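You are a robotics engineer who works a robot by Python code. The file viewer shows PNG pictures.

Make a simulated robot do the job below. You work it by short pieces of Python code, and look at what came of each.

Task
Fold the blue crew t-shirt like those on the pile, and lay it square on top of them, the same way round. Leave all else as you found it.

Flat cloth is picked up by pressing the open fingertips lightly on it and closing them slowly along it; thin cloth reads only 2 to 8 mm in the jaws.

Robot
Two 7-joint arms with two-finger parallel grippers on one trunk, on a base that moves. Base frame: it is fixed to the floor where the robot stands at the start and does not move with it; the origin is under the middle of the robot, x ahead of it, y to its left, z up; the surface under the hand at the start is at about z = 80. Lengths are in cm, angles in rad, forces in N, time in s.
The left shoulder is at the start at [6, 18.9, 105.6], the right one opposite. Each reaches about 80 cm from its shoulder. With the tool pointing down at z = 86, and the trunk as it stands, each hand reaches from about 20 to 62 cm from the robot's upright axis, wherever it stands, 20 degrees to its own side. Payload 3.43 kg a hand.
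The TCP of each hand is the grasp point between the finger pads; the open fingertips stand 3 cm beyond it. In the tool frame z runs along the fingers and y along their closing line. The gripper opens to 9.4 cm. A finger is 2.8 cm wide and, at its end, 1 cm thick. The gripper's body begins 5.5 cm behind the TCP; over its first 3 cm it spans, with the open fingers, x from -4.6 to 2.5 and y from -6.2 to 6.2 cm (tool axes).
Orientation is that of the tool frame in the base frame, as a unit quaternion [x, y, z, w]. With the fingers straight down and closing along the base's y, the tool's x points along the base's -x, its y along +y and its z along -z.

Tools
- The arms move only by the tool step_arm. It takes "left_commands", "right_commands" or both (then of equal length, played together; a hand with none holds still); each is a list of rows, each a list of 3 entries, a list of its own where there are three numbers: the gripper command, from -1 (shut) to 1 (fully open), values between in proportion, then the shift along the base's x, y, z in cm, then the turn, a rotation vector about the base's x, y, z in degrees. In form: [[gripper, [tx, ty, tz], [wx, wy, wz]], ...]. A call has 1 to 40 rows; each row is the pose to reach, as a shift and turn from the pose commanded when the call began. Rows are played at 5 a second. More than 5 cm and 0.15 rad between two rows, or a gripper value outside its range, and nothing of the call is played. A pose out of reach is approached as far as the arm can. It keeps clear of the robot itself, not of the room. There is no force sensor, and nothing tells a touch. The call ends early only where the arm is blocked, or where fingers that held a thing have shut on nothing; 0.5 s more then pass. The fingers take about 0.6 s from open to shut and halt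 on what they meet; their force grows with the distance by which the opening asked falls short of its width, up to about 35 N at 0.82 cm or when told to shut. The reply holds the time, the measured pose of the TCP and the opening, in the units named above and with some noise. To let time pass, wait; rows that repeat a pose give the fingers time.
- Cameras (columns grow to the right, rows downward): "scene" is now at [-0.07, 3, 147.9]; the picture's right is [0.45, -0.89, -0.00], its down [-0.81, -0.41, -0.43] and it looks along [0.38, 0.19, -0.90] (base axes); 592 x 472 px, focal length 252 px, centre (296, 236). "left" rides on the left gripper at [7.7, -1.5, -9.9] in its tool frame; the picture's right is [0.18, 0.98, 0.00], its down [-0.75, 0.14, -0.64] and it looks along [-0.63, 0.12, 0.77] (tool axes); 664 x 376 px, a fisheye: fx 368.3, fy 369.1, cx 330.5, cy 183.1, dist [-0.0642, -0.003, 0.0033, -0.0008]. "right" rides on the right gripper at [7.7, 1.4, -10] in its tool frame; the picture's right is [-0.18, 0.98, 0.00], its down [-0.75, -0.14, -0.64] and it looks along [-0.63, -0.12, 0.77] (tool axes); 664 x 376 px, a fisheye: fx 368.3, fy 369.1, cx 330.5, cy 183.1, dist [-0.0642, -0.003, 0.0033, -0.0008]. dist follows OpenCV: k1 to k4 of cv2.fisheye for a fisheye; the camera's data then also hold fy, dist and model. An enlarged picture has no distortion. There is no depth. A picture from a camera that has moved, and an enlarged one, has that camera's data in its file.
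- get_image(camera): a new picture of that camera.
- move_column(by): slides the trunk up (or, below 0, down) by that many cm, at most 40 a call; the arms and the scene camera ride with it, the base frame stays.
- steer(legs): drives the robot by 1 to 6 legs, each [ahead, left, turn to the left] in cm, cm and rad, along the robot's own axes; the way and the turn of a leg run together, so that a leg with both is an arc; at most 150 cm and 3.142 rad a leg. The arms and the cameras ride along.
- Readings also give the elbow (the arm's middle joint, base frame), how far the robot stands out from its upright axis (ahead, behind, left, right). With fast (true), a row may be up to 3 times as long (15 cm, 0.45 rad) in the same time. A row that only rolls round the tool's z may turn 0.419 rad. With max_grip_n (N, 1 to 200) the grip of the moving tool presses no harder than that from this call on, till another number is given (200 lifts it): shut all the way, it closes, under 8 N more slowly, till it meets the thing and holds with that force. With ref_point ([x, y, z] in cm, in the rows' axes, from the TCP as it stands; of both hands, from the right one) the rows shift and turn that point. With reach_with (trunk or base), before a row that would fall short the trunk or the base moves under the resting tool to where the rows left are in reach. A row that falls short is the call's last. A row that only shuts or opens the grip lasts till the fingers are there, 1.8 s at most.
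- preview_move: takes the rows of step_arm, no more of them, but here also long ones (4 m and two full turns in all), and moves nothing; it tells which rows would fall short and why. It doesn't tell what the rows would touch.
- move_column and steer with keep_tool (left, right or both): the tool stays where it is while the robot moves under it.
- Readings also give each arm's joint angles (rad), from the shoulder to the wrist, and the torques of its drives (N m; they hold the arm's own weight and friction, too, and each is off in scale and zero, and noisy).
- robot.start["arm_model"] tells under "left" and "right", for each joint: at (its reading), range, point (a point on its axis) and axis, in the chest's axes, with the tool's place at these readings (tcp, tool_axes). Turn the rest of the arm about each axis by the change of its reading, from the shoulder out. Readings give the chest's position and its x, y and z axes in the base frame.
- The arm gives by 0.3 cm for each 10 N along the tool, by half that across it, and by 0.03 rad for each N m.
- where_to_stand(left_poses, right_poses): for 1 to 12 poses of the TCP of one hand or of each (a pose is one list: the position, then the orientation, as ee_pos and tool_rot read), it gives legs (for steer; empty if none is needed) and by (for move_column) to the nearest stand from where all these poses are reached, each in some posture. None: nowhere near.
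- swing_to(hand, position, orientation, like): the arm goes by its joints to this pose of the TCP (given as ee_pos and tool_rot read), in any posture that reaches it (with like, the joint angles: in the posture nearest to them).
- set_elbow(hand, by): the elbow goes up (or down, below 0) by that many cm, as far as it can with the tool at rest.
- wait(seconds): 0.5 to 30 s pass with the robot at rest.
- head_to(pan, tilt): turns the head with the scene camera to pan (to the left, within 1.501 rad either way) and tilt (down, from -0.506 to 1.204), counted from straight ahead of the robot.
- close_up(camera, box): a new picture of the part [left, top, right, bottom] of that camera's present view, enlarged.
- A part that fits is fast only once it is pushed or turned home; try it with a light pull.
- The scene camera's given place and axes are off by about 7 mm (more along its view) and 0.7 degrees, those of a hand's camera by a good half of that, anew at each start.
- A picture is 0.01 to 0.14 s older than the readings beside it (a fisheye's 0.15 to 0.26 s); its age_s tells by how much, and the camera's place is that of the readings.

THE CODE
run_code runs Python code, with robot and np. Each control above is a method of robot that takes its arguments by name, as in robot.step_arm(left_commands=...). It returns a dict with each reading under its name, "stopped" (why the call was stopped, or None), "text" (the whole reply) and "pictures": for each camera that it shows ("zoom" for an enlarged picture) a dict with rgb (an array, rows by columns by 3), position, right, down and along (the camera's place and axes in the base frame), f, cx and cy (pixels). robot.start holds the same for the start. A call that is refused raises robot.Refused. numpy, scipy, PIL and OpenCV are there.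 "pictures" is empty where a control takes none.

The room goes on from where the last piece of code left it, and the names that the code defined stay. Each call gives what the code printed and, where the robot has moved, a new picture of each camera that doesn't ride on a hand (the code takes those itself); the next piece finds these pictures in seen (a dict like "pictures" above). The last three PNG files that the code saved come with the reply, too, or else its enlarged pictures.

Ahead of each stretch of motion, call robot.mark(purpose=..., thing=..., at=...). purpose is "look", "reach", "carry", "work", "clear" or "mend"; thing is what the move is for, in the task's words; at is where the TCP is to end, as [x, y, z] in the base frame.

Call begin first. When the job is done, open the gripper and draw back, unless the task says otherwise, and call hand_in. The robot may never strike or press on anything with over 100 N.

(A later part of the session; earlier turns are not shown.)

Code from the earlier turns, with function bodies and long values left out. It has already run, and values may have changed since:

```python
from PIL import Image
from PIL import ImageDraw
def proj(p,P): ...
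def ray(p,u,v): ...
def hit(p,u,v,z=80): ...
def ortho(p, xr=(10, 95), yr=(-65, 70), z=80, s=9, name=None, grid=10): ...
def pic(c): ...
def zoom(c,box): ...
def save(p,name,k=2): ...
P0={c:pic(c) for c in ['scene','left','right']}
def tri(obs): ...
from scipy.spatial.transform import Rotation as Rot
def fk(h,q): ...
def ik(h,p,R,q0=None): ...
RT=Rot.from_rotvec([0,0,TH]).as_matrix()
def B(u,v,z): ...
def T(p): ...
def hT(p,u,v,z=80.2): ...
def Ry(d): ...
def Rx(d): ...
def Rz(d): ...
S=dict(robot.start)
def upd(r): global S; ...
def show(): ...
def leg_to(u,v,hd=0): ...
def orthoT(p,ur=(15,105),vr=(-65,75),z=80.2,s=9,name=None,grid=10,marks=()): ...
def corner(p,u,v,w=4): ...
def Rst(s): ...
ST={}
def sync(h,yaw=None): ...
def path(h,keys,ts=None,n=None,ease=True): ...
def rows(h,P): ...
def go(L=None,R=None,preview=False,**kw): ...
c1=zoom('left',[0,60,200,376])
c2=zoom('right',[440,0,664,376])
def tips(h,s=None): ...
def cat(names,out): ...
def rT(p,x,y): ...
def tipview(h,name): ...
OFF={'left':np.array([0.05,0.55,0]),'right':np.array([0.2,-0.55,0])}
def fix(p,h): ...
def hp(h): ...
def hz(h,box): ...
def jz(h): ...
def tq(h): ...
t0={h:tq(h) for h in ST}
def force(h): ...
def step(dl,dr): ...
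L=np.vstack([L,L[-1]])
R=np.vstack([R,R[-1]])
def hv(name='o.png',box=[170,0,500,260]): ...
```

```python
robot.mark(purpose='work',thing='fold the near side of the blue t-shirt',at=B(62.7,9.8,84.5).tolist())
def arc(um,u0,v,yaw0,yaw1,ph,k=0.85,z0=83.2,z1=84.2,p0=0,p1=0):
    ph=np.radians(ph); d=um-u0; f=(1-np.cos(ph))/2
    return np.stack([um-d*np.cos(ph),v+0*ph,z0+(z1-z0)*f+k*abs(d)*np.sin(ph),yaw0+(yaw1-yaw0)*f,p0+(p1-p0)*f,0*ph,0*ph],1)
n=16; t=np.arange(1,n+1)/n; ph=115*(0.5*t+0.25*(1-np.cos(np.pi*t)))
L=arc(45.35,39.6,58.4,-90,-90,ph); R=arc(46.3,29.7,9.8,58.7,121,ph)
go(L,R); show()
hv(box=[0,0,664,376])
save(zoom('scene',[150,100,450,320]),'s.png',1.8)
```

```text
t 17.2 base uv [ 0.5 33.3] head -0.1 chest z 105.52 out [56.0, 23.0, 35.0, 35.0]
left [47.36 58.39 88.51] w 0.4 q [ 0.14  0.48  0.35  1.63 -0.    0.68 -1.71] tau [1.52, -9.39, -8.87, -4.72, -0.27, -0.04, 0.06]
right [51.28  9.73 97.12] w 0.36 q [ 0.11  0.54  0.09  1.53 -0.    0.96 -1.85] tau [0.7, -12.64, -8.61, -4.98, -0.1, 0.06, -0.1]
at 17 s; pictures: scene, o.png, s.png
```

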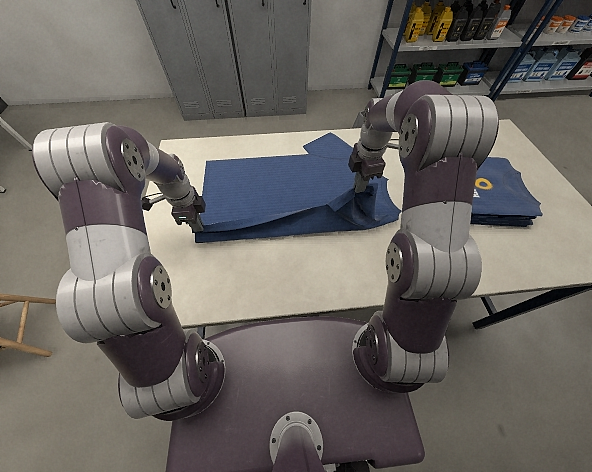

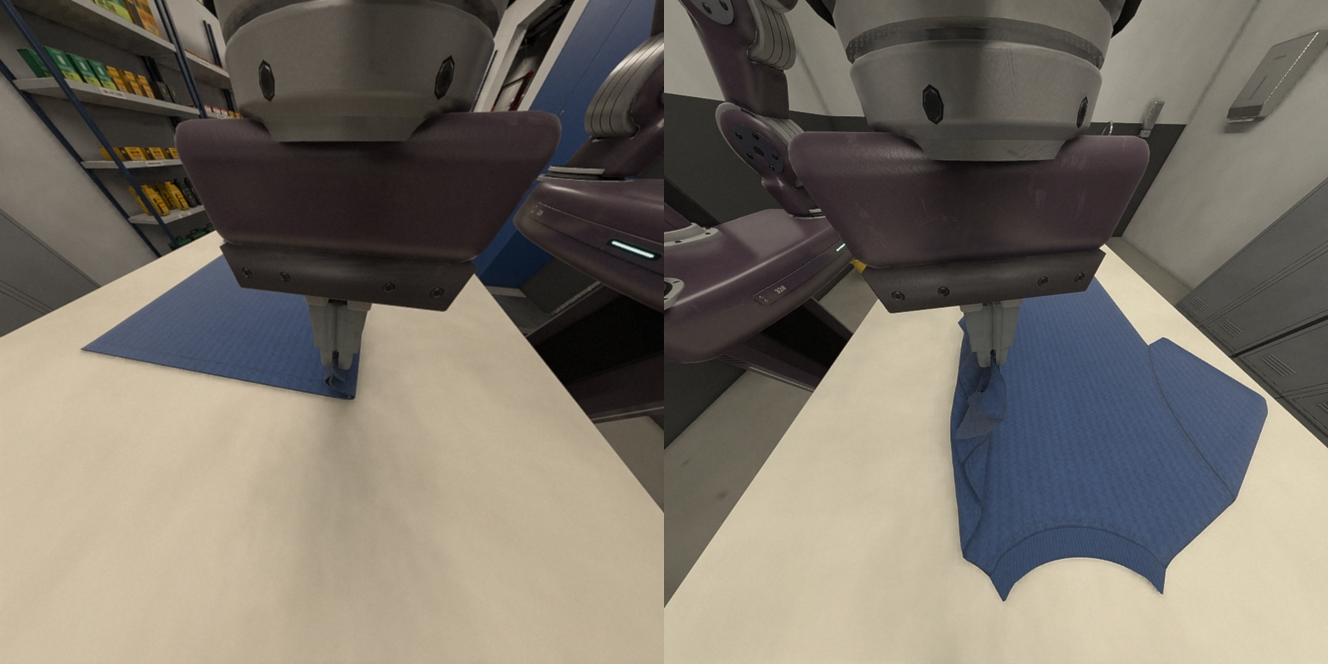

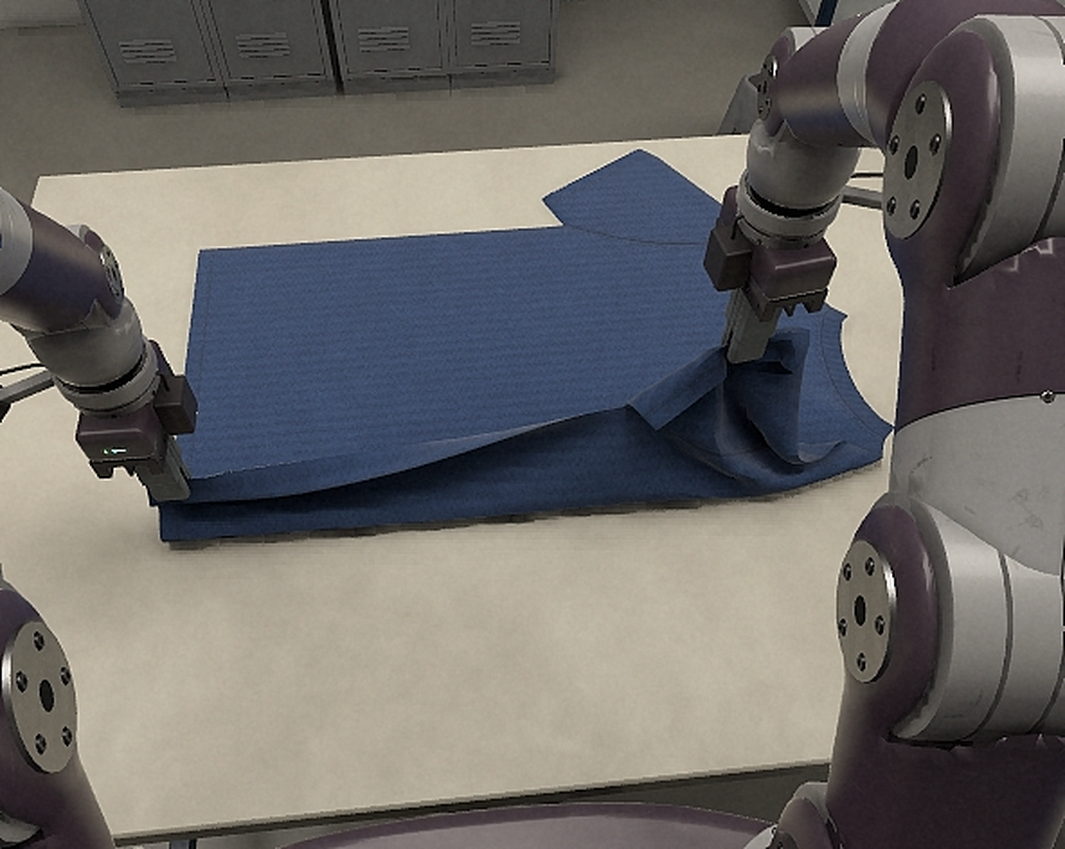

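```python
print(S['text'])
upd(robot.move_column(by=6,keep_tool='both')); show()
upd(robot.steer(legs=[leg_to(22,33.3)],keep_tool='both')); show(); print(S['text'][:300])
sync('left'); sync('right'); print(ST)
```

```text
time_s: 17.2
left_ee_pos: [59.36, 46.14, 88.51]
left_tool_rot: [0.783, 0.622, 0.001, 0.0]
left_gripper_width: 0.4
left_joint angles: [0.143, 0.475, 0.349, 1.634, -0.002, 0.681, -1.709]
left_joint torques: [1.52, -9.39, -8.87, -4.72, -0.27, -0.04, 0.06]
left_elbow: [39.41, 47.89, 127.89]
right_ee_pos: [52.15, -2.15, 97.12]
right_tool_rot: [-0.684, 0.73, -0.005, 0.002]
right_gripper_width: 0.36
right_joint angles: [0.112, 0.541, 0.089, 1.534, -0.002, 0.965, -1.848]
right_joint torques: [0.7, -12.64, -8.61, -4.98, -0.1, 0.06, -0.1]
right_elbow: [28.7, 6.22, 130.0]
right hand out of reach, approached as far as the arm can: row 15 (row 15: joint 6 at its end (1 is at the shoulder); short by 0.9 cm and 0.017 rad)
left joints allow a turn about the tool's z of: [1.222, -4.712]
right joints allow a turn about the tool's z of: [4.712, -1.047]
trunk travel left (down, up): [-62.8, 36.2]
robot x, y, heading: [8.05, 32.31, -0.23]
stands out: [56.0, 23.0, 35.0, 35.0]
chest position: [8.27, 32.73, 105.52]
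chest axes: [[0.9737, -0.228, -0.002], [0.228, 0.9737, 0.0], [0.0019, -0.0004, 1.0]]
head pan, tilt: [-0.099, 1.0]
t 18.9 base uv [ 0.5 33.3] head -0.1 chest z 111.49 out [56.0, 23.0, 35.0, 35.0]
left [47.33 58.35 88.48] w 0.4 q [ 0.14  0.59  0.41  1.6  -0.    0.54 -1.71] tau [1.47, -9.86, -9.22, -4.25, -0.27, 0.07, 0.08]
right [51.27  9.73 97.04] w 0.36 q [ 0.11  0.71 -0.06  1.68 -0.    0.79 -1.84] tau [0.24, -13.51, -8.36, -5.0, -0.11, 0.08, -0.1]
t 24.2 base uv [21.8 33.7] head -0.1 chest z 111.5 out [34.0, 24.0, 35.0, 35.0]
left [47.37 58.29 88.57] w 0.4 q [ 0.29  0.1   0.7   2.3  -0.01  0.05 -1.85] tau [1.33, -4.36, -6.48, -2.15, -0.23, 0.0, 0.03]
right [51.3   9.61 97.11] w 0.36 q [ 0.22  0.14  0.15  2.46  0.01  0.38 -1.97] tau [0.04, -5.3, -4.88, -2.91, -0.06, -0.05, -0.1]
time_s: 24.2
left_ee_pos: [59.35, 46.04, 88.57]
left_tool_rot: [0.783, 0.622, 0.001, 0.0]
left_gripper_width: 0.4
left_joint angles: [0.288, 0.096, 0.7, 2.297, -0.009, 0.047, -1.847]
left_joint torques: [1.33, -4.36, -6.48, -2.15, -0.23, 0.0, 0.03]
left_elbow: [54.49, 45.7, 135.99]
right_ee_pos: [52
{'left': array([ 4.73704475e+01,  5.82936086e+01,  8.85700000e+01, -8.99740501e+01,
        7.12372627e-02,  8.97598337e-02,  0.00000000e+00]), 'right': array([51.2976054 ,  9.60667372, 97.11      , 99.61438947,  0.38140202,
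        0.15928735,  0.        ])}
at 24 s; pictures: scene
```

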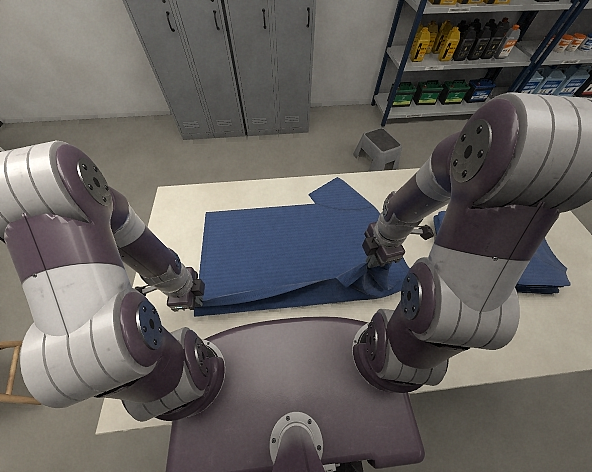

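```python
def tip2tcp(k):
    k=np.array(k,float); k[:3]-=RT.T@Rst(k)@np.array([0,0,3.]); return k
def tipnow(h): return ST[h][:3]+RT.T@Rst(ST[h])@np.array([0,0,3.])
L=path('left',[tip2tcp([49.4,58.4,84.2,-90,-18,0,0]),tip2tcp([50.7,58.4,81.6,-90,-35,0,0])],n=12)
R=path('right',[tip2tcp([58.5,9.7,89.8,112,-11,-6,0]),tip2tcp([62.6,9.7,82,121,-21,-12,0])],n=12)
r=go(L,R,preview=True)
if 'every row' in r['text']:
    go(L,R); show()
    hv(box=[100,0,564,376])
    ps=zoom('scene',[170,140,450,350]); save(ps,'s.png',1.8)
    orthoT(ps,ur=(35,102),vr=(-15,66),s=14,name='o1.png',grid=5)
```

```text
every row is in reach
t 27.1 base uv [21.8 33.7] head -0.1 chest z 111.49 out [54.0, 24.0, 35.0, 31.0]
left [52.42 58.39 84.08] w 0.4 q [ 0.16  0.69  0.51  1.68 -0.12  0.86 -1.62] tau [1.56, -8.92, -7.33, -2.17, -0.26, 0.46, 0.06]
right [63.64 10.34 84.77] w 0.36 q [ 0.01  0.92  0.11  1.67 -0.27  0.83 -1.86] tau [0.37, -13.76, -7.46, -2.62, -0.19, 0.45, -0.09]
at 27 s; pictures: scene, o.png, s.png, o1.png
```

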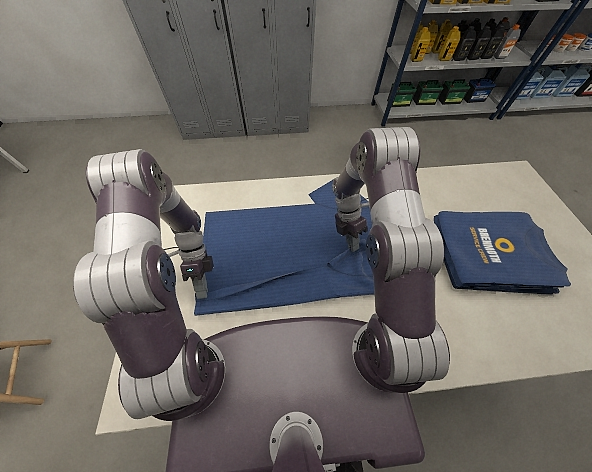

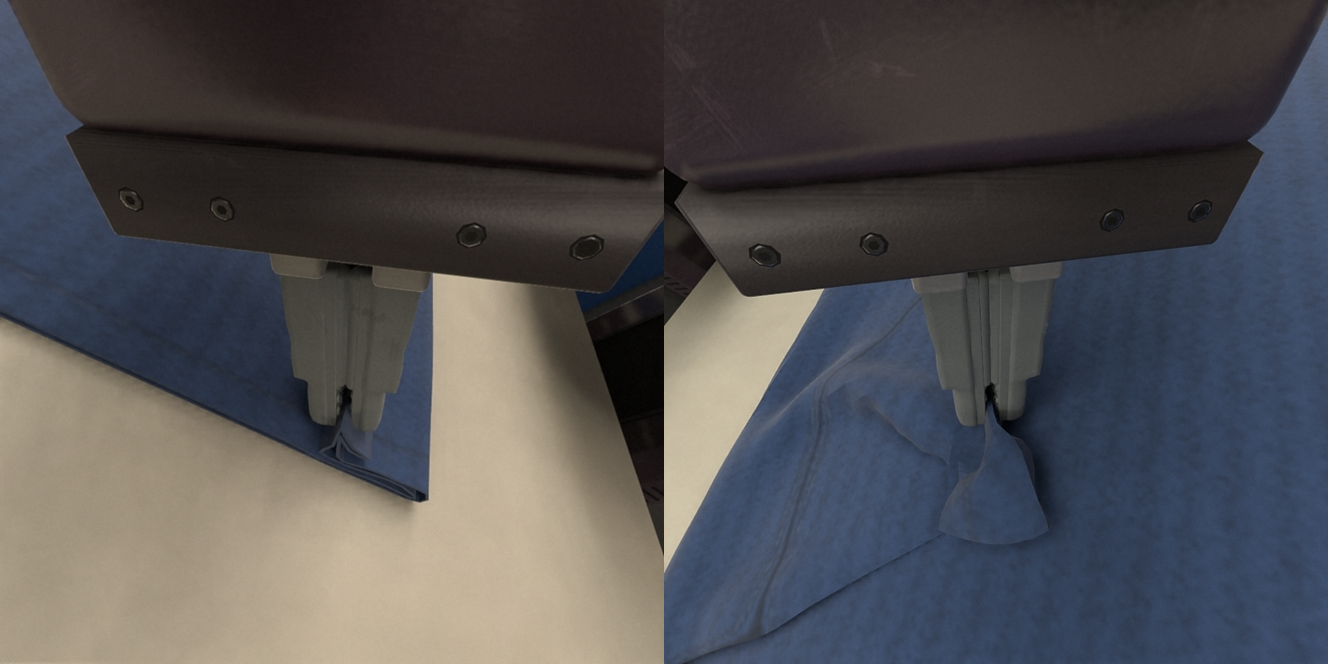

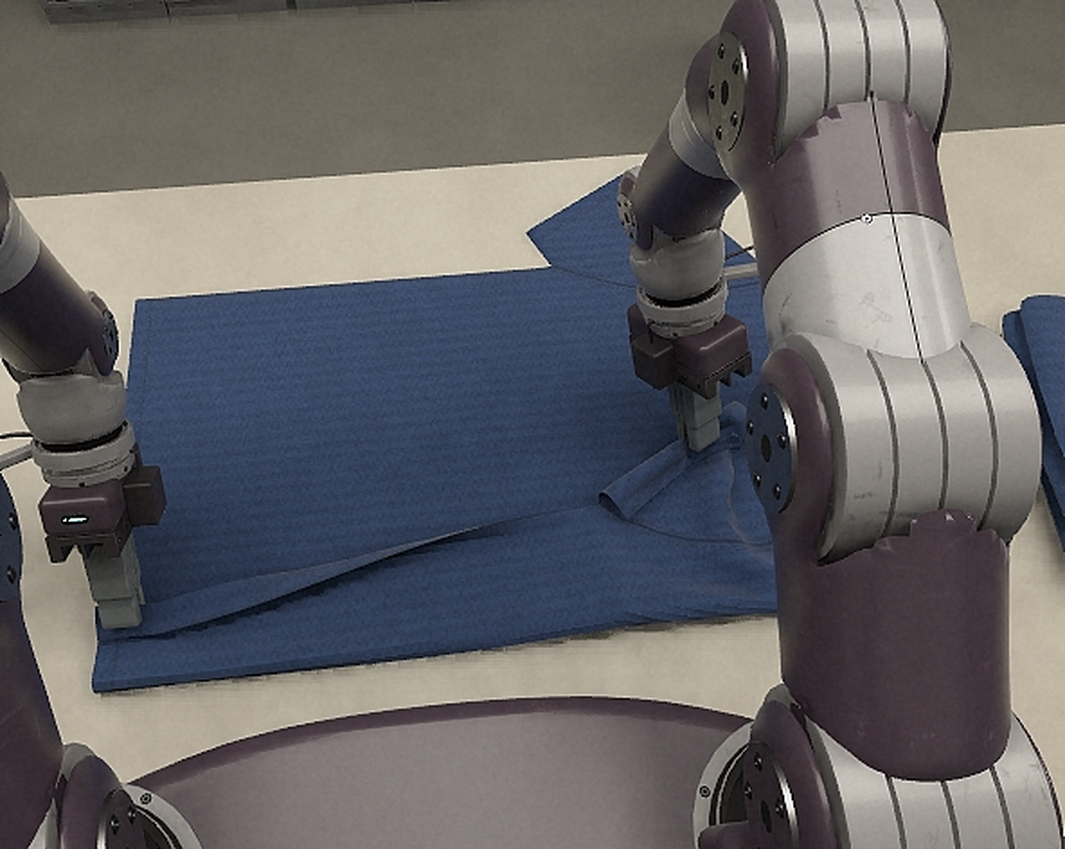

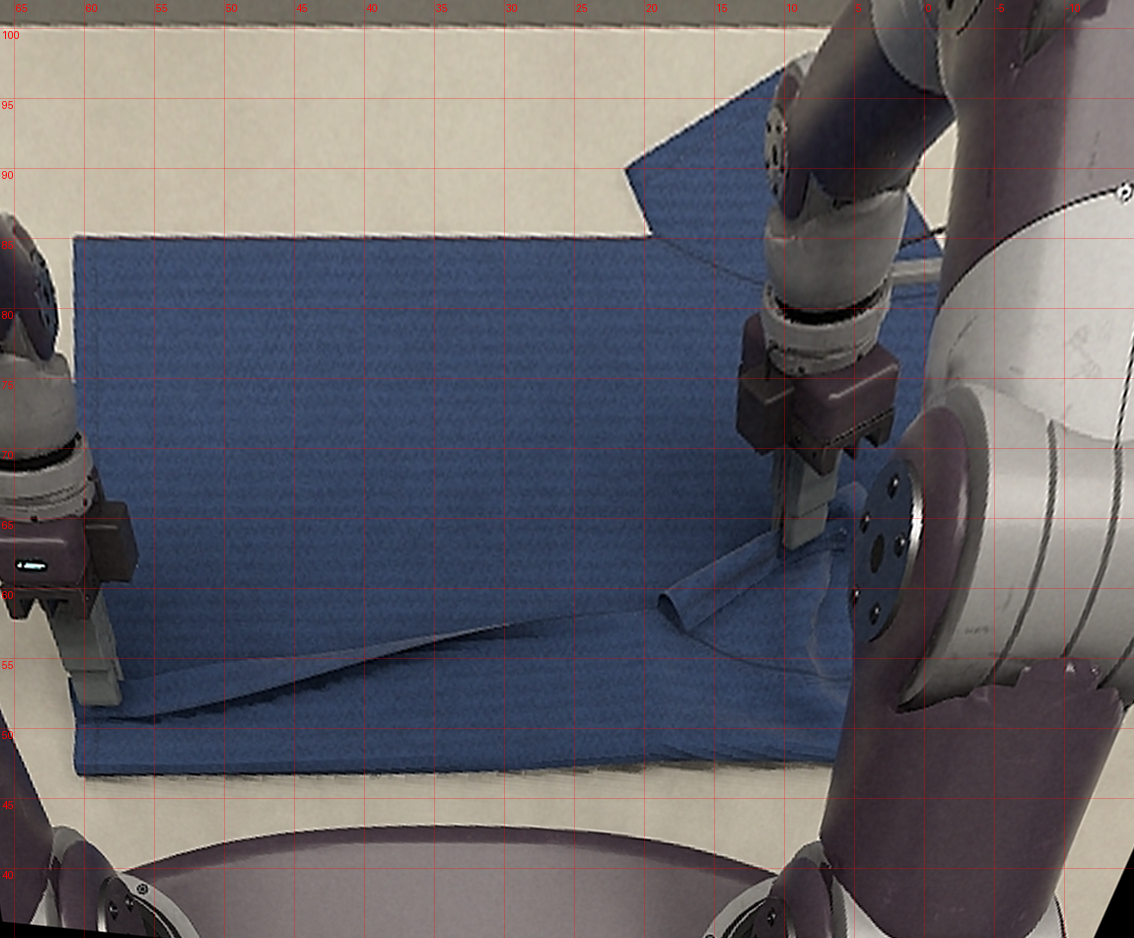

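```python
robot.mark(purpose='clear',thing='near side of the blue t-shirt',at=B(69,13,89).tolist())
L=path('left',[tip2tcp([51.8,58.4,81.5,-90,-22,0,2.2]),tip2tcp([54.5,58.4,81.3,-90,-10,0,2.4]),tip2tcp([57.5,58.4,81.7,-90,-3,0,2.4]),tip2tcp([61,58.4,87,-90,0,0,4])],n=16)
R=path('right',[tip2tcp([63.6,10.2,81.6,121,-14,-8,2.2]),tip2tcp([66,11.3,81.3,121,-6,-4,2.4]),tip2tcp([68.7,12.5,81.7,121,0,0,2.4]),tip2tcp([72,13.5,87,121,0,0,4])],n=16)
r=go(L,R,preview=True)
if 'every row' in r['text']:
    go(L,R); show()
    hv(box=[0,0,664,376])
    ps=zoom('scene',[170,140,450,350]); save(ps,'s.png',1.8)
    orthoT(ps,ur=(35,102),vr=(-15,66),s=14,name='o1.png',grid=5)
```

```text
every row is in reach
t 30.9 base uv [21.8 33.7] head -0.1 chest z 111.48 out [55.0, 24.0, 35.0, 30.0]
left [61.06 58.39 90.02] w 4.06 q [ 0.18  0.34  0.53  1.87  0.    0.4  -1.75] tau [1.48, -7.08, -8.14, -4.05, -0.2, -0.03, 0.03]
right [72.07 13.47 90.03] w 3.96 q [ 0.03  0.78  0.07  1.67  0.    0.62 -2.15] tau [0.39, -13.03, -7.81, -3.99, 0.02, -0.05, -0.11]
at 31 s; pictures: scene, o.png, s.png, o1.png
```

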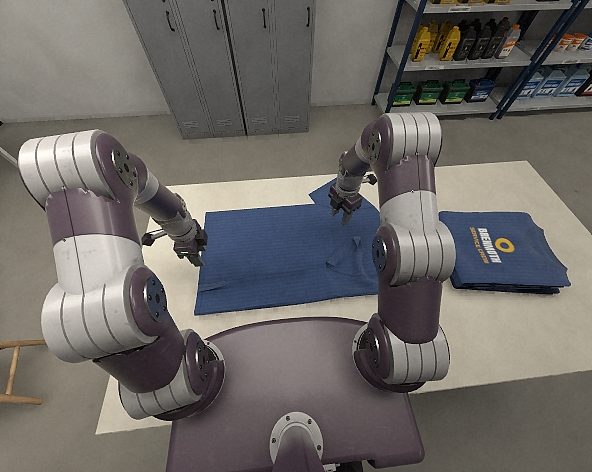

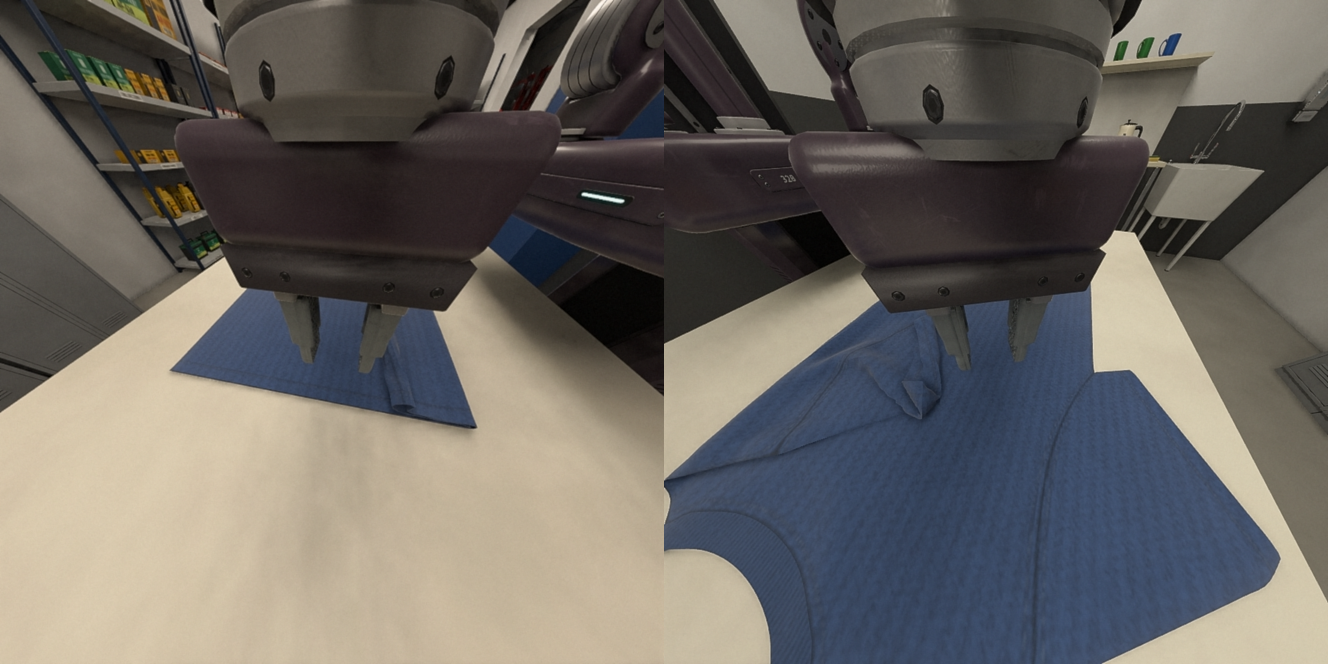

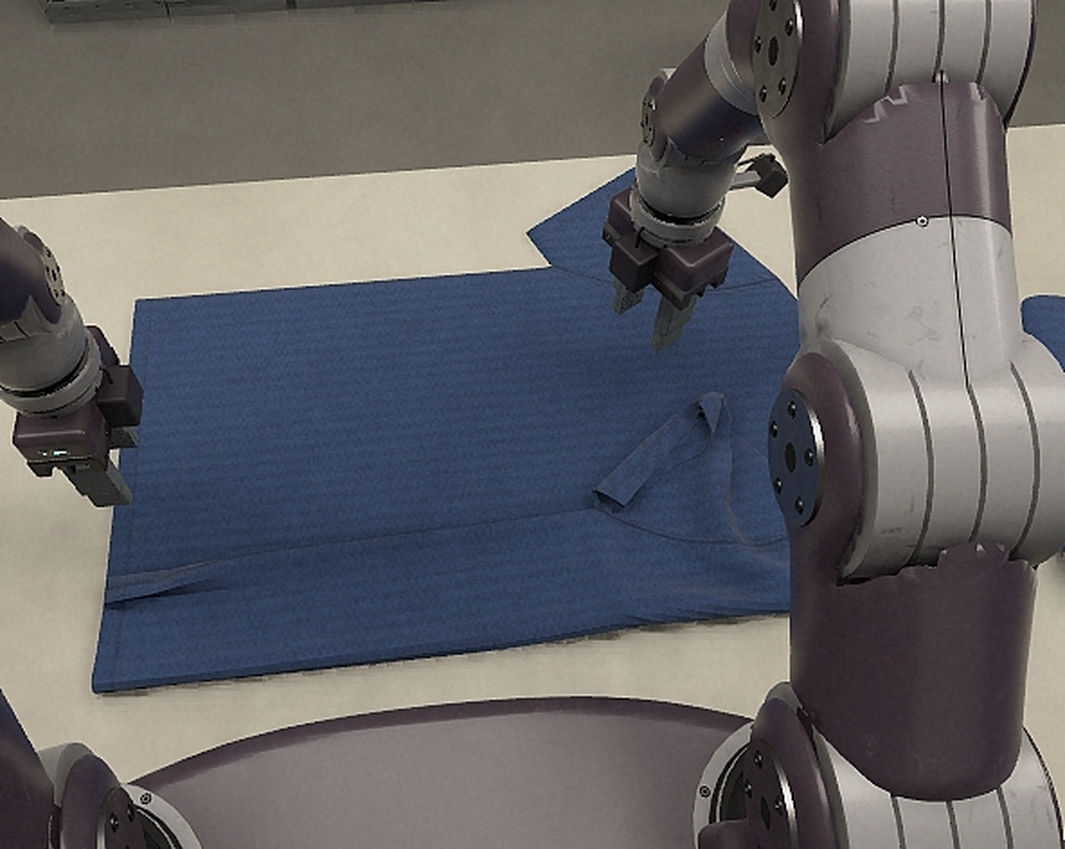

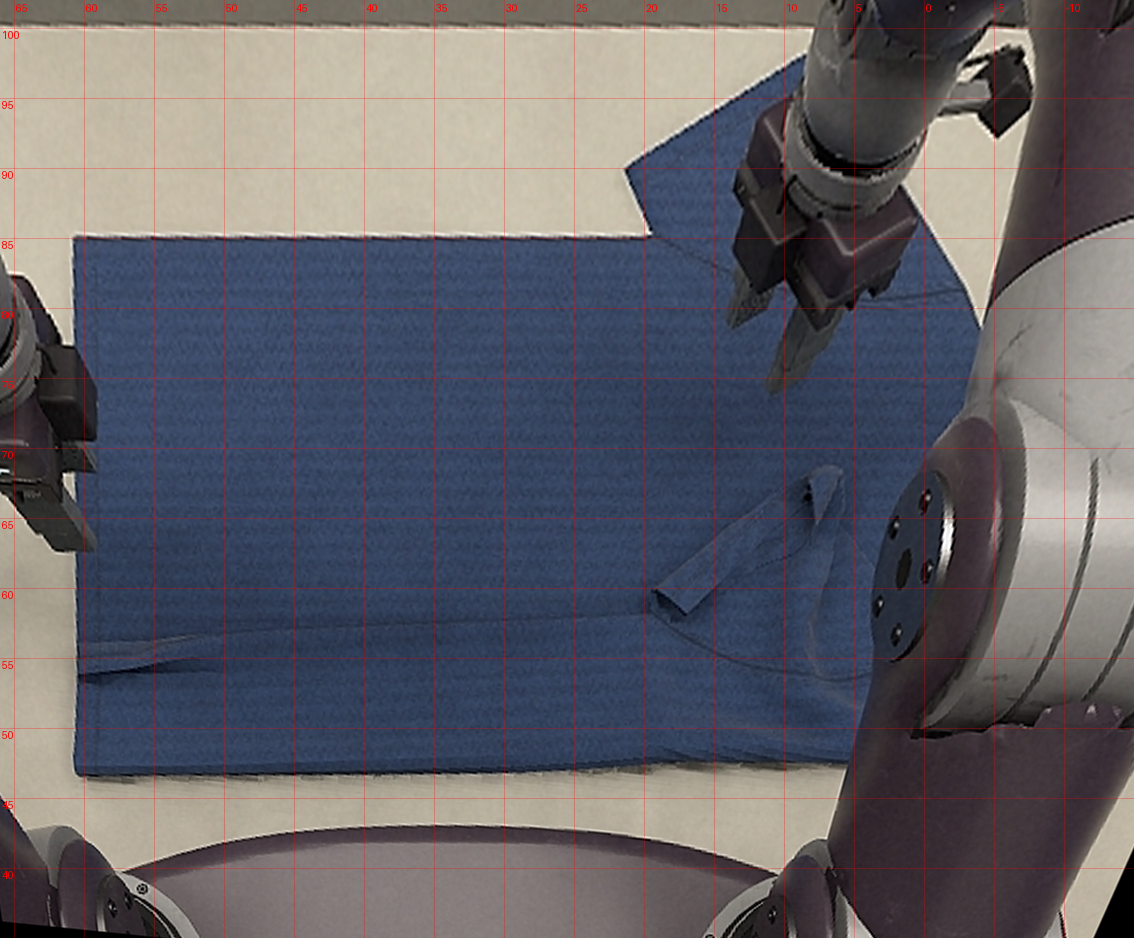

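```python
for h,n,box in (('left','a.png',[150,20,310,140]),('right','b.png',[380,20,580,200])):
    p=zoom(h,box); Image.fromarray(p['rgb']).rotate(180).save(n)
cat(['a.png','b.png'],'o.png')
pr=hz('right',[0,0,664,376]); orthoT(pr,ur=(40,102),vr=(-15,30),s=16,name='o1.png',grid=5)
pl=hz('left',[0,0,664,376]); orthoT(pl,ur=(40,102),vr=(40,70),s=16,name='o2.png',grid=5); cat(['o2.png','o1.png'],'o3.png')
def ikT(h,s,bu,bv,hd=0,cz=None,q0=None):
    cz=S['chest position'][2] if cz is None else cz
    Rb=Rz(hd); p=Rb.T@(np.array(s[:3])-np.array([bu+0.15,bv,cz])); R=Rb.T@RT.T@Rst(s)
    q,e=ik(h,p,R,S[h+'_joint angles'] if q0 is None else q0); return q.round(2),round(e,2)
for bu in (22,25,27):
    print(bu,'hem',ikT('left',[82.2,58.4,83,-90,0,0,4],bu,33.7))
    for tl in (0,15,25,35):
        Rm=Rot.from_rotvec(np.radians(-tl)*np.array([-0.519,0.855,0])).as_matrix()@Rz(31.3)
        e=Rot.from_matrix(Rm).as_euler('XYZ',degrees=True)
        print('  cuff',tl,ikT('right',[92,11,83,e[2],-e[1],e[0],4],bu,33.7,q0=[0,1.2,0,1,0,.5,-.5]))
```

```text
22 hem (array([ 0.11,  1.21,  0.12,  0.91,  0.  ,  0.9 , -1.68]), np.float64(0.0))
  cuff 0 (array([ 0.06,  1.53, -0.22,  0.76, -0.  ,  0.94, -0.61]), np.float64(5.55))
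  cuff 15 (array([ 0.11,  1.61, -0.22,  0.58,  0.19,  0.94, -0.75]), np.float64(1.22))
  cuff 25 (array([ 0.15,  1.48, -0.07,  0.69,  0.41,  0.74, -0.95]), np.float64(0.0))
  cuff 35 (array([ 0.18,  1.29,  0.21,  0.73,  0.78,  0.57, -1.33]), np.float64(0.0))
25 hem (array([ 0.11,  1.07,  0.22,  1.08,  0.  ,  0.78, -1.68]), np.float64(0.0))
  cuff 0 (array([ 0.06,  1.49, -0.22,  0.84, -0.  ,  0.94, -0.61]), np.float64(3.52))
  cuff 15 (array([ 0.12,  1.42, -0.07,  0.77,  0.22,  0.82, -0.79]), np.float64(0.0))
  cuff 25 (array([ 0.15,  1.26,  0.09,  0.93,  0.51,  0.58, -1.09]), np.float64(0.0))
  cuff 35 (array([ 0.19,  1.06,  0.53,  0.73,  0.89,  0.52, -1.46]), np.float64(0.0))
27 hem (array([ 0.12,  0.99,  0.27,  1.18,  0.  ,  0.7 , -1.69]), np.float64(0.0))
  cuff 0 (array([ 0.06,  1.46, -0.22,  0.9 , -0.  ,  0.94, -0.61]), np.float64(2.21))
  cuff 15 (array([ 0.12,  1.29,  0.  ,  0.95,  0.25,  0.71, -0.84]), np.float64(0.0))
  cuff 25 (array([ 0.16,  1.14,  0.2 ,  1.02,  0.59,  0.52, -1.18]), np.float64(0.0))
  cuff 35 (array([ 0.2 ,  0.93,  0.72,  0.7 ,  0.94,  0.5 , -1.52]), np.float64(0.0))
at 31 s; pictures: o.png, o3.png
```

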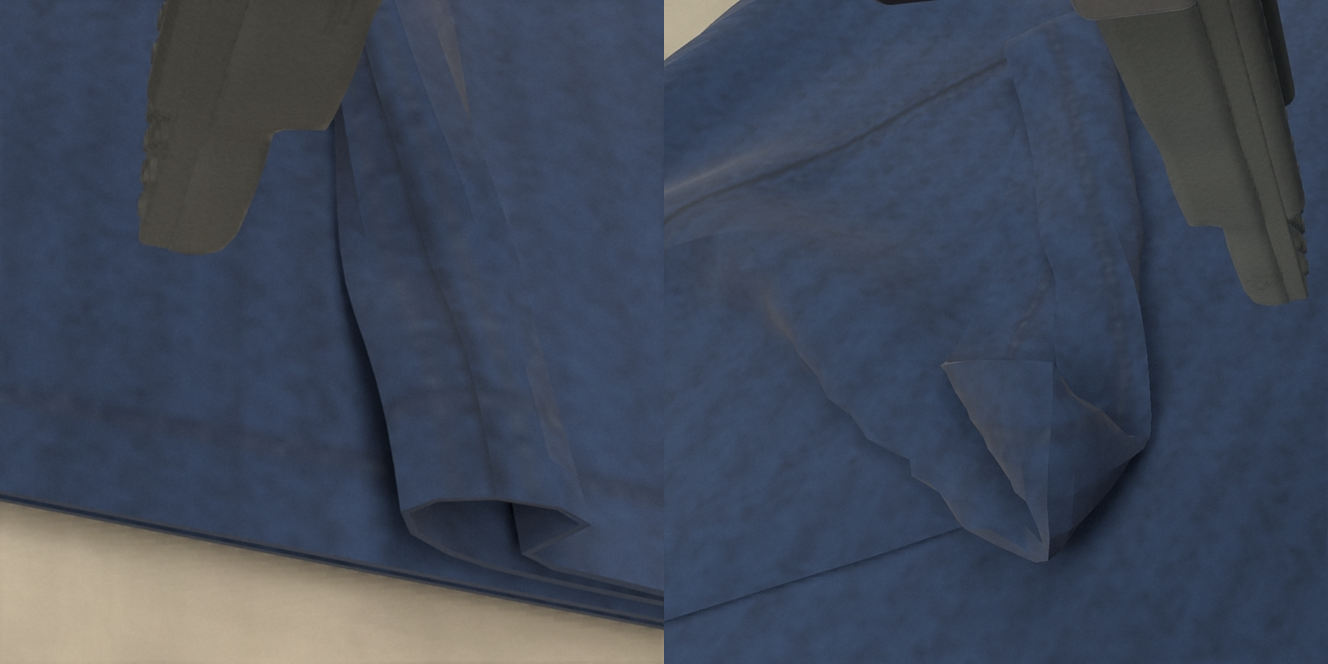

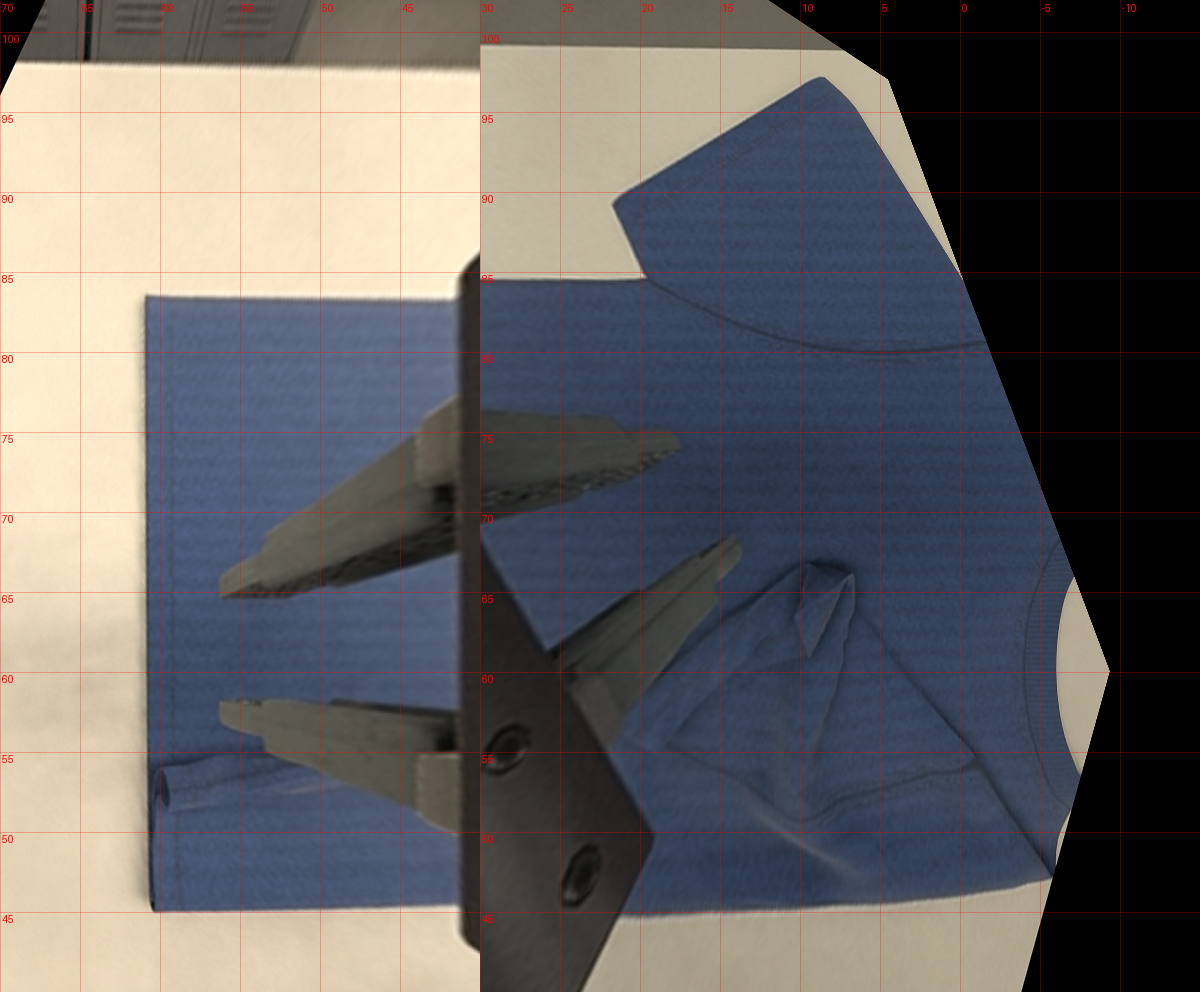

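```python
cz_=None
print('chest rear',[hit(P0['scene'],u,v,95.5).round(1) for u,v in [(192,352),(228,376),(263,394)]])
def lean(yaw,tl,axis):
    Rm=Rot.from_rotvec(np.radians(tl)*np.array(axis)/np.linalg.norm(axis)).as_matrix()@Rz(yaw)
    e=Rot.from_matrix(Rm).as_euler('XYZ',degrees=True); return [e[2],-e[1],e[0]]
for bu in (25,27,28):
  for cz in (111.5,115):
    for yaw in (121,135):
        ax=[np.cos(np.radians(yaw-90)),np.sin(np.radians(yaw-90)),0]
        print(bu,cz,yaw,[(tl,ikT('right',[92,11.5,83,*lean(yaw,-tl,ax),4],bu,33.7,cz=cz,q0=[0,1.2,0,1,0,.5,-2])[1]) for tl in (0,10,15,20,25,30)])
print(lean(121,-20,[.855,.519,0]))
```

```text
chest rear [array([-8.6, 20.7, 95.5]), array([-8.9, 12.4, 95.5]), array([-8.4,  5.3, 95.5])]
25 111.5 121 [(0, np.float64(3.51)), (10, np.float64(1.51)), (15, np.float64(0.65)), (20, np.float64(0.0)), (25, np.float64(0.0)), (30, np.float64(0.0))]
25 111.5 135 [(0, np.float64(3.51)), (10, np.float64(0.76)), (15, np.float64(0.0)), (20, np.float64(0.0)), (25, np.float64(0.0)), (30, np.float64(0.0))]
25 115 121 [(0, np.float64(3.42)), (10, np.float64(1.5)), (15, np.float64(0.7)), (20, np.float64(0.01)), (25, np.float64(0.0)), (30, np.float64(0.0))]
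25 115 135 [(0, np.float64(3.42)), (10, np.float64(0.79)), (15, np.float64(0.0)), (20, np.float64(0.0)), (25, np.float64(0.0)), (30, np.float64(0.0))]
27 111.5 121 [(0, np.float64(2.2)), (10, np.float64(0.16)), (15, np.float64(0.0)), (20, np.float64(0.0)), (25, np.float64(0.0)), (30, np.float64(0.0))]
27 111.5 135 [(0, np.float64(2.2)), (10, np.float64(0.0)), (15, np.float64(0.0)), (20, np.float64(0.0)), (25, np.float64(0.0)), (30, np.float64(0.0))]
27 115 121 [(0, np.float64(2.06)), (10, np.float64(0.09)), (15, np.float64(0.0)), (20, np.float64(0.0)), (25, np.float64(0.0)), (30, np.float64(0.0))]
27 115 135 [(0, np.float64(2.06)), (10, np.float64(0.0)), (15, np.float64(0.0)), (20, np.float64(0.0)), (25, np.float64(0.0)), (30, np.float64(0.0))]
28 111.5 121 [(0, np.float64(1.56)), (10, np.float64(0.0)), (15, np.float64(0.0)), (20, np.float64(0.0)), (25, np.float64(0.0)), (30, np.float64(0.0))]
28 111.5 135 [(0, np.float64(1.56)), (10, np.float64(0.0)), (15, np.float64(0.0)), (20, np.float64(0.0)), (25, np.float64(0.0)), (30, np.float64(0.0))]
28 115 121 [(0, np.float64(1.39)), (10, np.float64(0.0)), (15, np.float64(0.0)), (20, np.float64(0.0)), (25, np.float64(0.0)), (30, np.float64(0.0))]
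28 115 135 [(0, np.float64(1.39)), (10, np.float64(0.0)), (15, np.float64(0.0)), (20, np.float64(0.0)), (25, np.float64(0.0)), (30, np.float64(0.0))]
[np.float64(119.44237830583414), np.float64(10.222673833354431), np.float64(-17.282720560356854)]
at 31 s; pictures: none, as the robot has not moved
```

```python
robot.mark(purpose='reach',thing='far sleeve and hem corner of the blue t-shirt',at=B(92,12,83).tolist())
upd(robot.steer(legs=[leg_to(25.5,33.7)])); show()
sync('left'); sync('right')
oR=lean(121,-20,[.855,.519,0])
L=path('left',[[81.5,58.5,86.5,-90,0,0,3.7]],n=13)
R=path('right',[tip2tcp([92.6,11.5,83.7,*oR,3.7])],n=13)
r=go(L,R,preview=True)
def tipz(h,s=None):
    s=ST[h] if s is None else s; Rm=RT.T@Rst(s)
    return min((s[:3]+Rm@np.array([x,sg*(s[6]/2+y),3]))[2] for x in (-1.4,1.4) for y in (0,.7) for sg in (-1,1))
if 'every row' in r['text']:
    go(L,R); show()
    orthoT(hp('left'),ur=(70,94),vr=(46,70),s=25,name='o1.png',grid=2,marks=tips('left'))
    orthoT(hp('right'),ur=(78,102),vr=(0,24),s=25,name='o2.png',grid=2,marks=tips('right'))
    cat(['o1.png','o2.png'],'o.png')
```

```text
t 32.4 base uv [25.4 33.5] head -0.0 chest z 111.46 out [55.0, 26.0, 35.0, 30.0]
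left [64.73 58.39 89.99] w 4.06 q [ 0.18  0.34  0.53  1.87  0.    0.4  -1.75] tau [1.6, -7.66, -7.99, -3.69, -0.21, -0.09, 0.05]
right [75.69 13.5  90.01] w 3.96 q [ 0.03  0.78  0.07  1.67  0.    0.62 -2.15] tau [0.2, -13.68, -7.88, -3.77, 0.0, -0.06, -0.01]
every row is in reach
t 35.5 base uv [25.4 33.5] head -0.0 chest z 111.5 out [71.0, 26.0, 35.0, 28.0]
left [81.48 58.53 86.46] w 3.76 q [ 0.12  0.9   0.28  1.18  0.    0.77 -1.69] tau [1.45, -12.19, -9.79, -5.14, -0.24, -0.04, 0.05]
right [92.18 12.42 86.5 ] w 3.66 q [-0.06  1.36 -0.11  0.86 -0.39  0.91 -1.82] tau [-0.01, -17.99, -9.55, -5.66, -0.36, -0.1, 0.0]
at 36 s; pictures: scene, o.png
```

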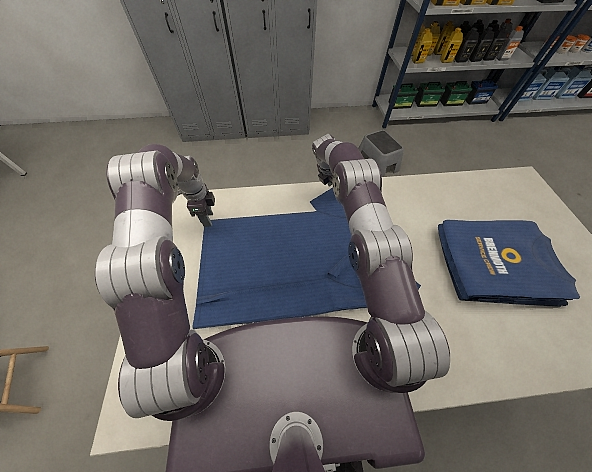

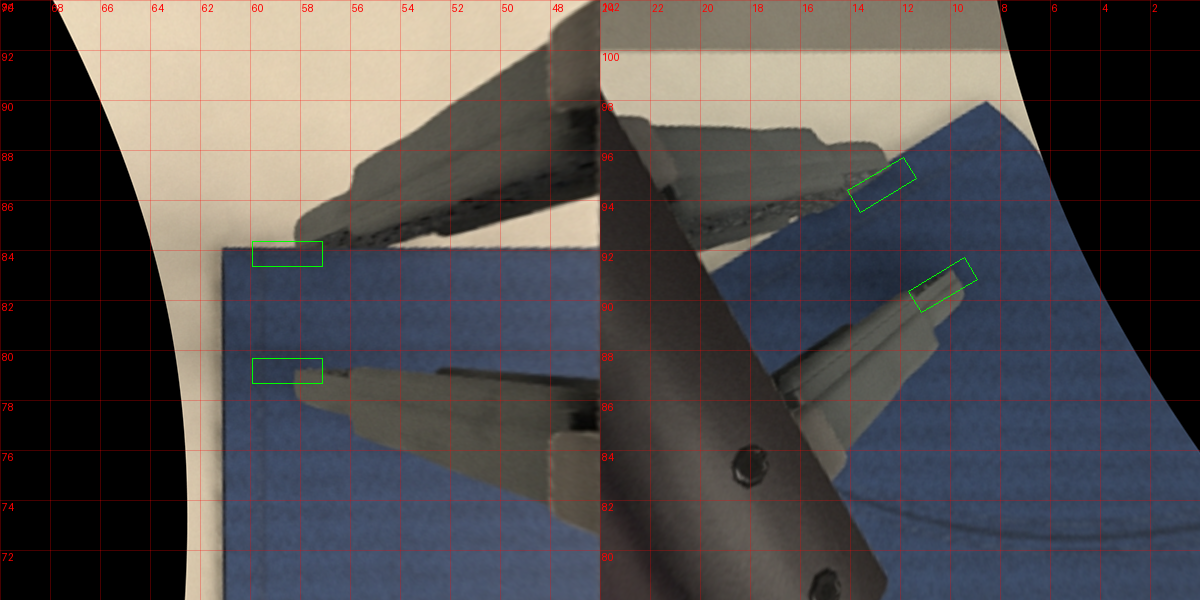

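```python
def touch(hands,dz=0.3,maxn=5,lag=0.14):
    global t0
    t0={h:tq(h) for h in ST}; e0={h:S[h+'_ee_pos'][2]-ST[h][2] for h in ST}; todo=set(hands)
    for i in range(maxn):
        a={}
        for h in todo:
            s=ST[h].copy(); s[2]-=dz; a['L' if h=='left' else 'R']=np.array([s])
        go(**a)
        for h in list(todo):
            e=S[h+'_ee_pos'][2]-ST[h][2]-e0[h]; f=force(h); print(h,'z',round(ST[h][2],2),'tip',round(tipz(h),2),'lag',round(e,2),'F',round(f,1))
            if e>lag or f>4: todo.discard(h)
        if not todo: break
L=path('left',[[81.5,58.9,83.45,-90,0,0,3.7]],n=4)
R=path('right',[tip2tcp([92.85,11.65,81.1,*oR,3.7])],n=4)
go(L,R); show()
touch(['left','right'],maxn=4)
hv()
```

```text
t 36.8 base uv [25.4 33.5] head -0.0 chest z 111.5 out [71.0, 26.0, 36.0, 28.0]
left [81.47 58.94 83.39] w 3.76 q [ 0.13  0.97  0.3   1.14  0.    0.73 -1.7 ] tau [1.36, -12.51, -9.77, -4.83, -0.26, -0.06, 0.1]
right [92.47 12.52 83.85] w 3.66 q [-0.07  1.44 -0.12  0.78 -0.4   0.91 -1.82] tau [-0.24, -18.18, -9.6, -5.24, -0.34, -0.11, -0.02]
right z 83.62 tip 80.32 lag 0.03 F 0.2
left z 83.15 tip 80.15 lag 0.02 F 0.7
right z 83.32 tip 80.02 lag 0.19 F 1.1
left z 82.85 tip 79.85 lag 0.25 F 3.8
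at 38 s; pictures: scene, o.png
```

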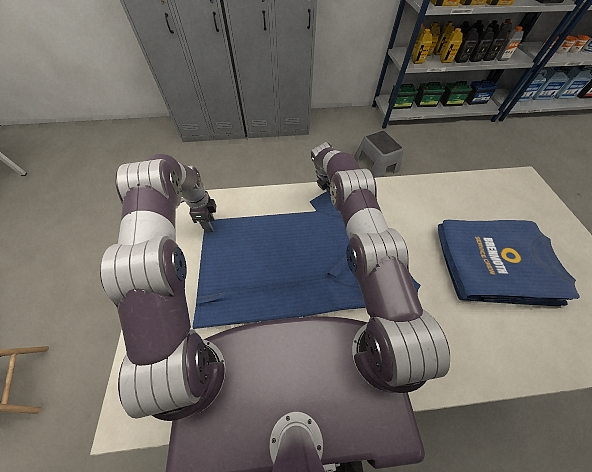

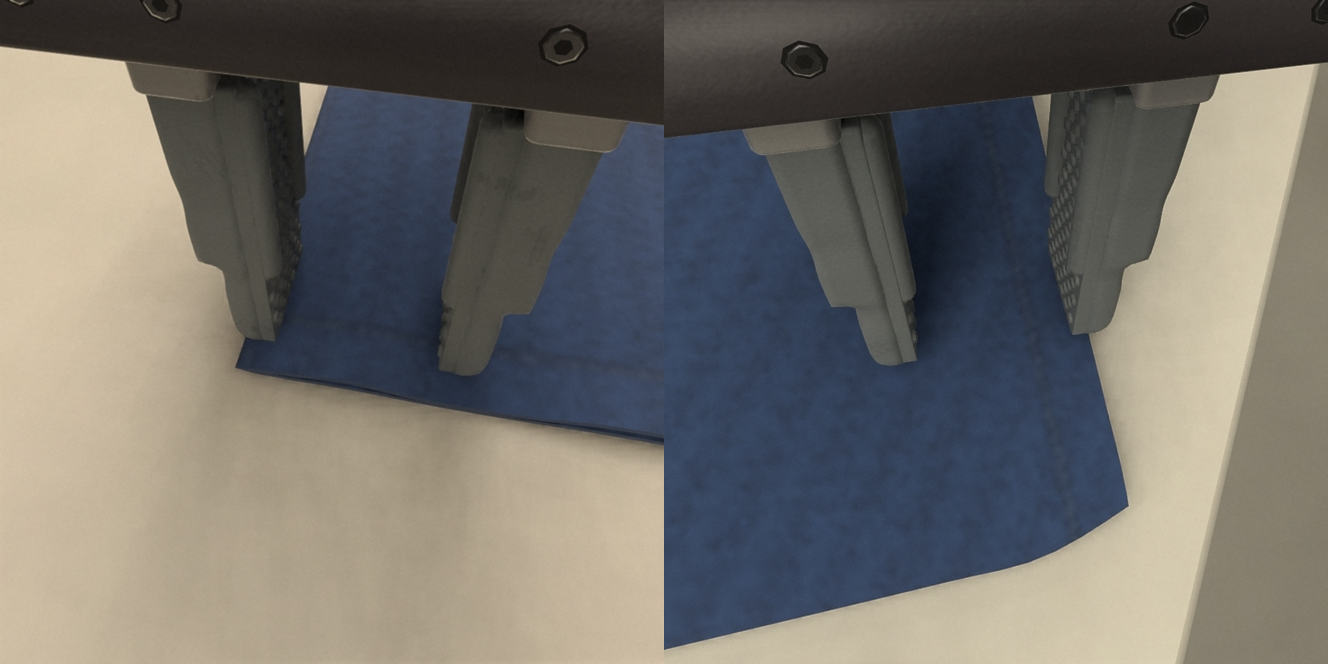

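```python
l=ST['left'].copy(); l[0]-=1.5; l[6]=0
r_=ST['right'].copy(); r_[:3]+=np.array([-.856*1.5,-.516*1.5,-0.1]); r_[6]=0
L=path('left',[l],n=9,ease=False); R=path('right',[r_],n=9,ease=False)
go(np.vstack([L,L[-1]]),np.vstack([R,R[-1]])); show(); print(tipnow('left'),tipnow('right'))
hv()
```

```text
t 40.3 base uv [25.4 33.5] head -0.0 chest z 111.49 out [70.0, 26.0, 36.0, 28.0]
left [80.09 58.93 83.04] w 0.43 q [ 0.13  0.93  0.33  1.2  -0.    0.68 -1.69] tau [1.16, -10.12, -8.81, -4.51, -0.27, -0.01, 0.13]
right [91.13 11.83 83.39] w 0.36 q [-0.05  1.35 -0.06  0.91 -0.42  0.81 -1.78] tau [0.73, -14.59, -7.88, -4.2, -0.09, 0.33, -0.13]
[80.   58.9  79.85] [91.566 10.876 80.4  ]
at 40 s; pictures: scene, o.png
```

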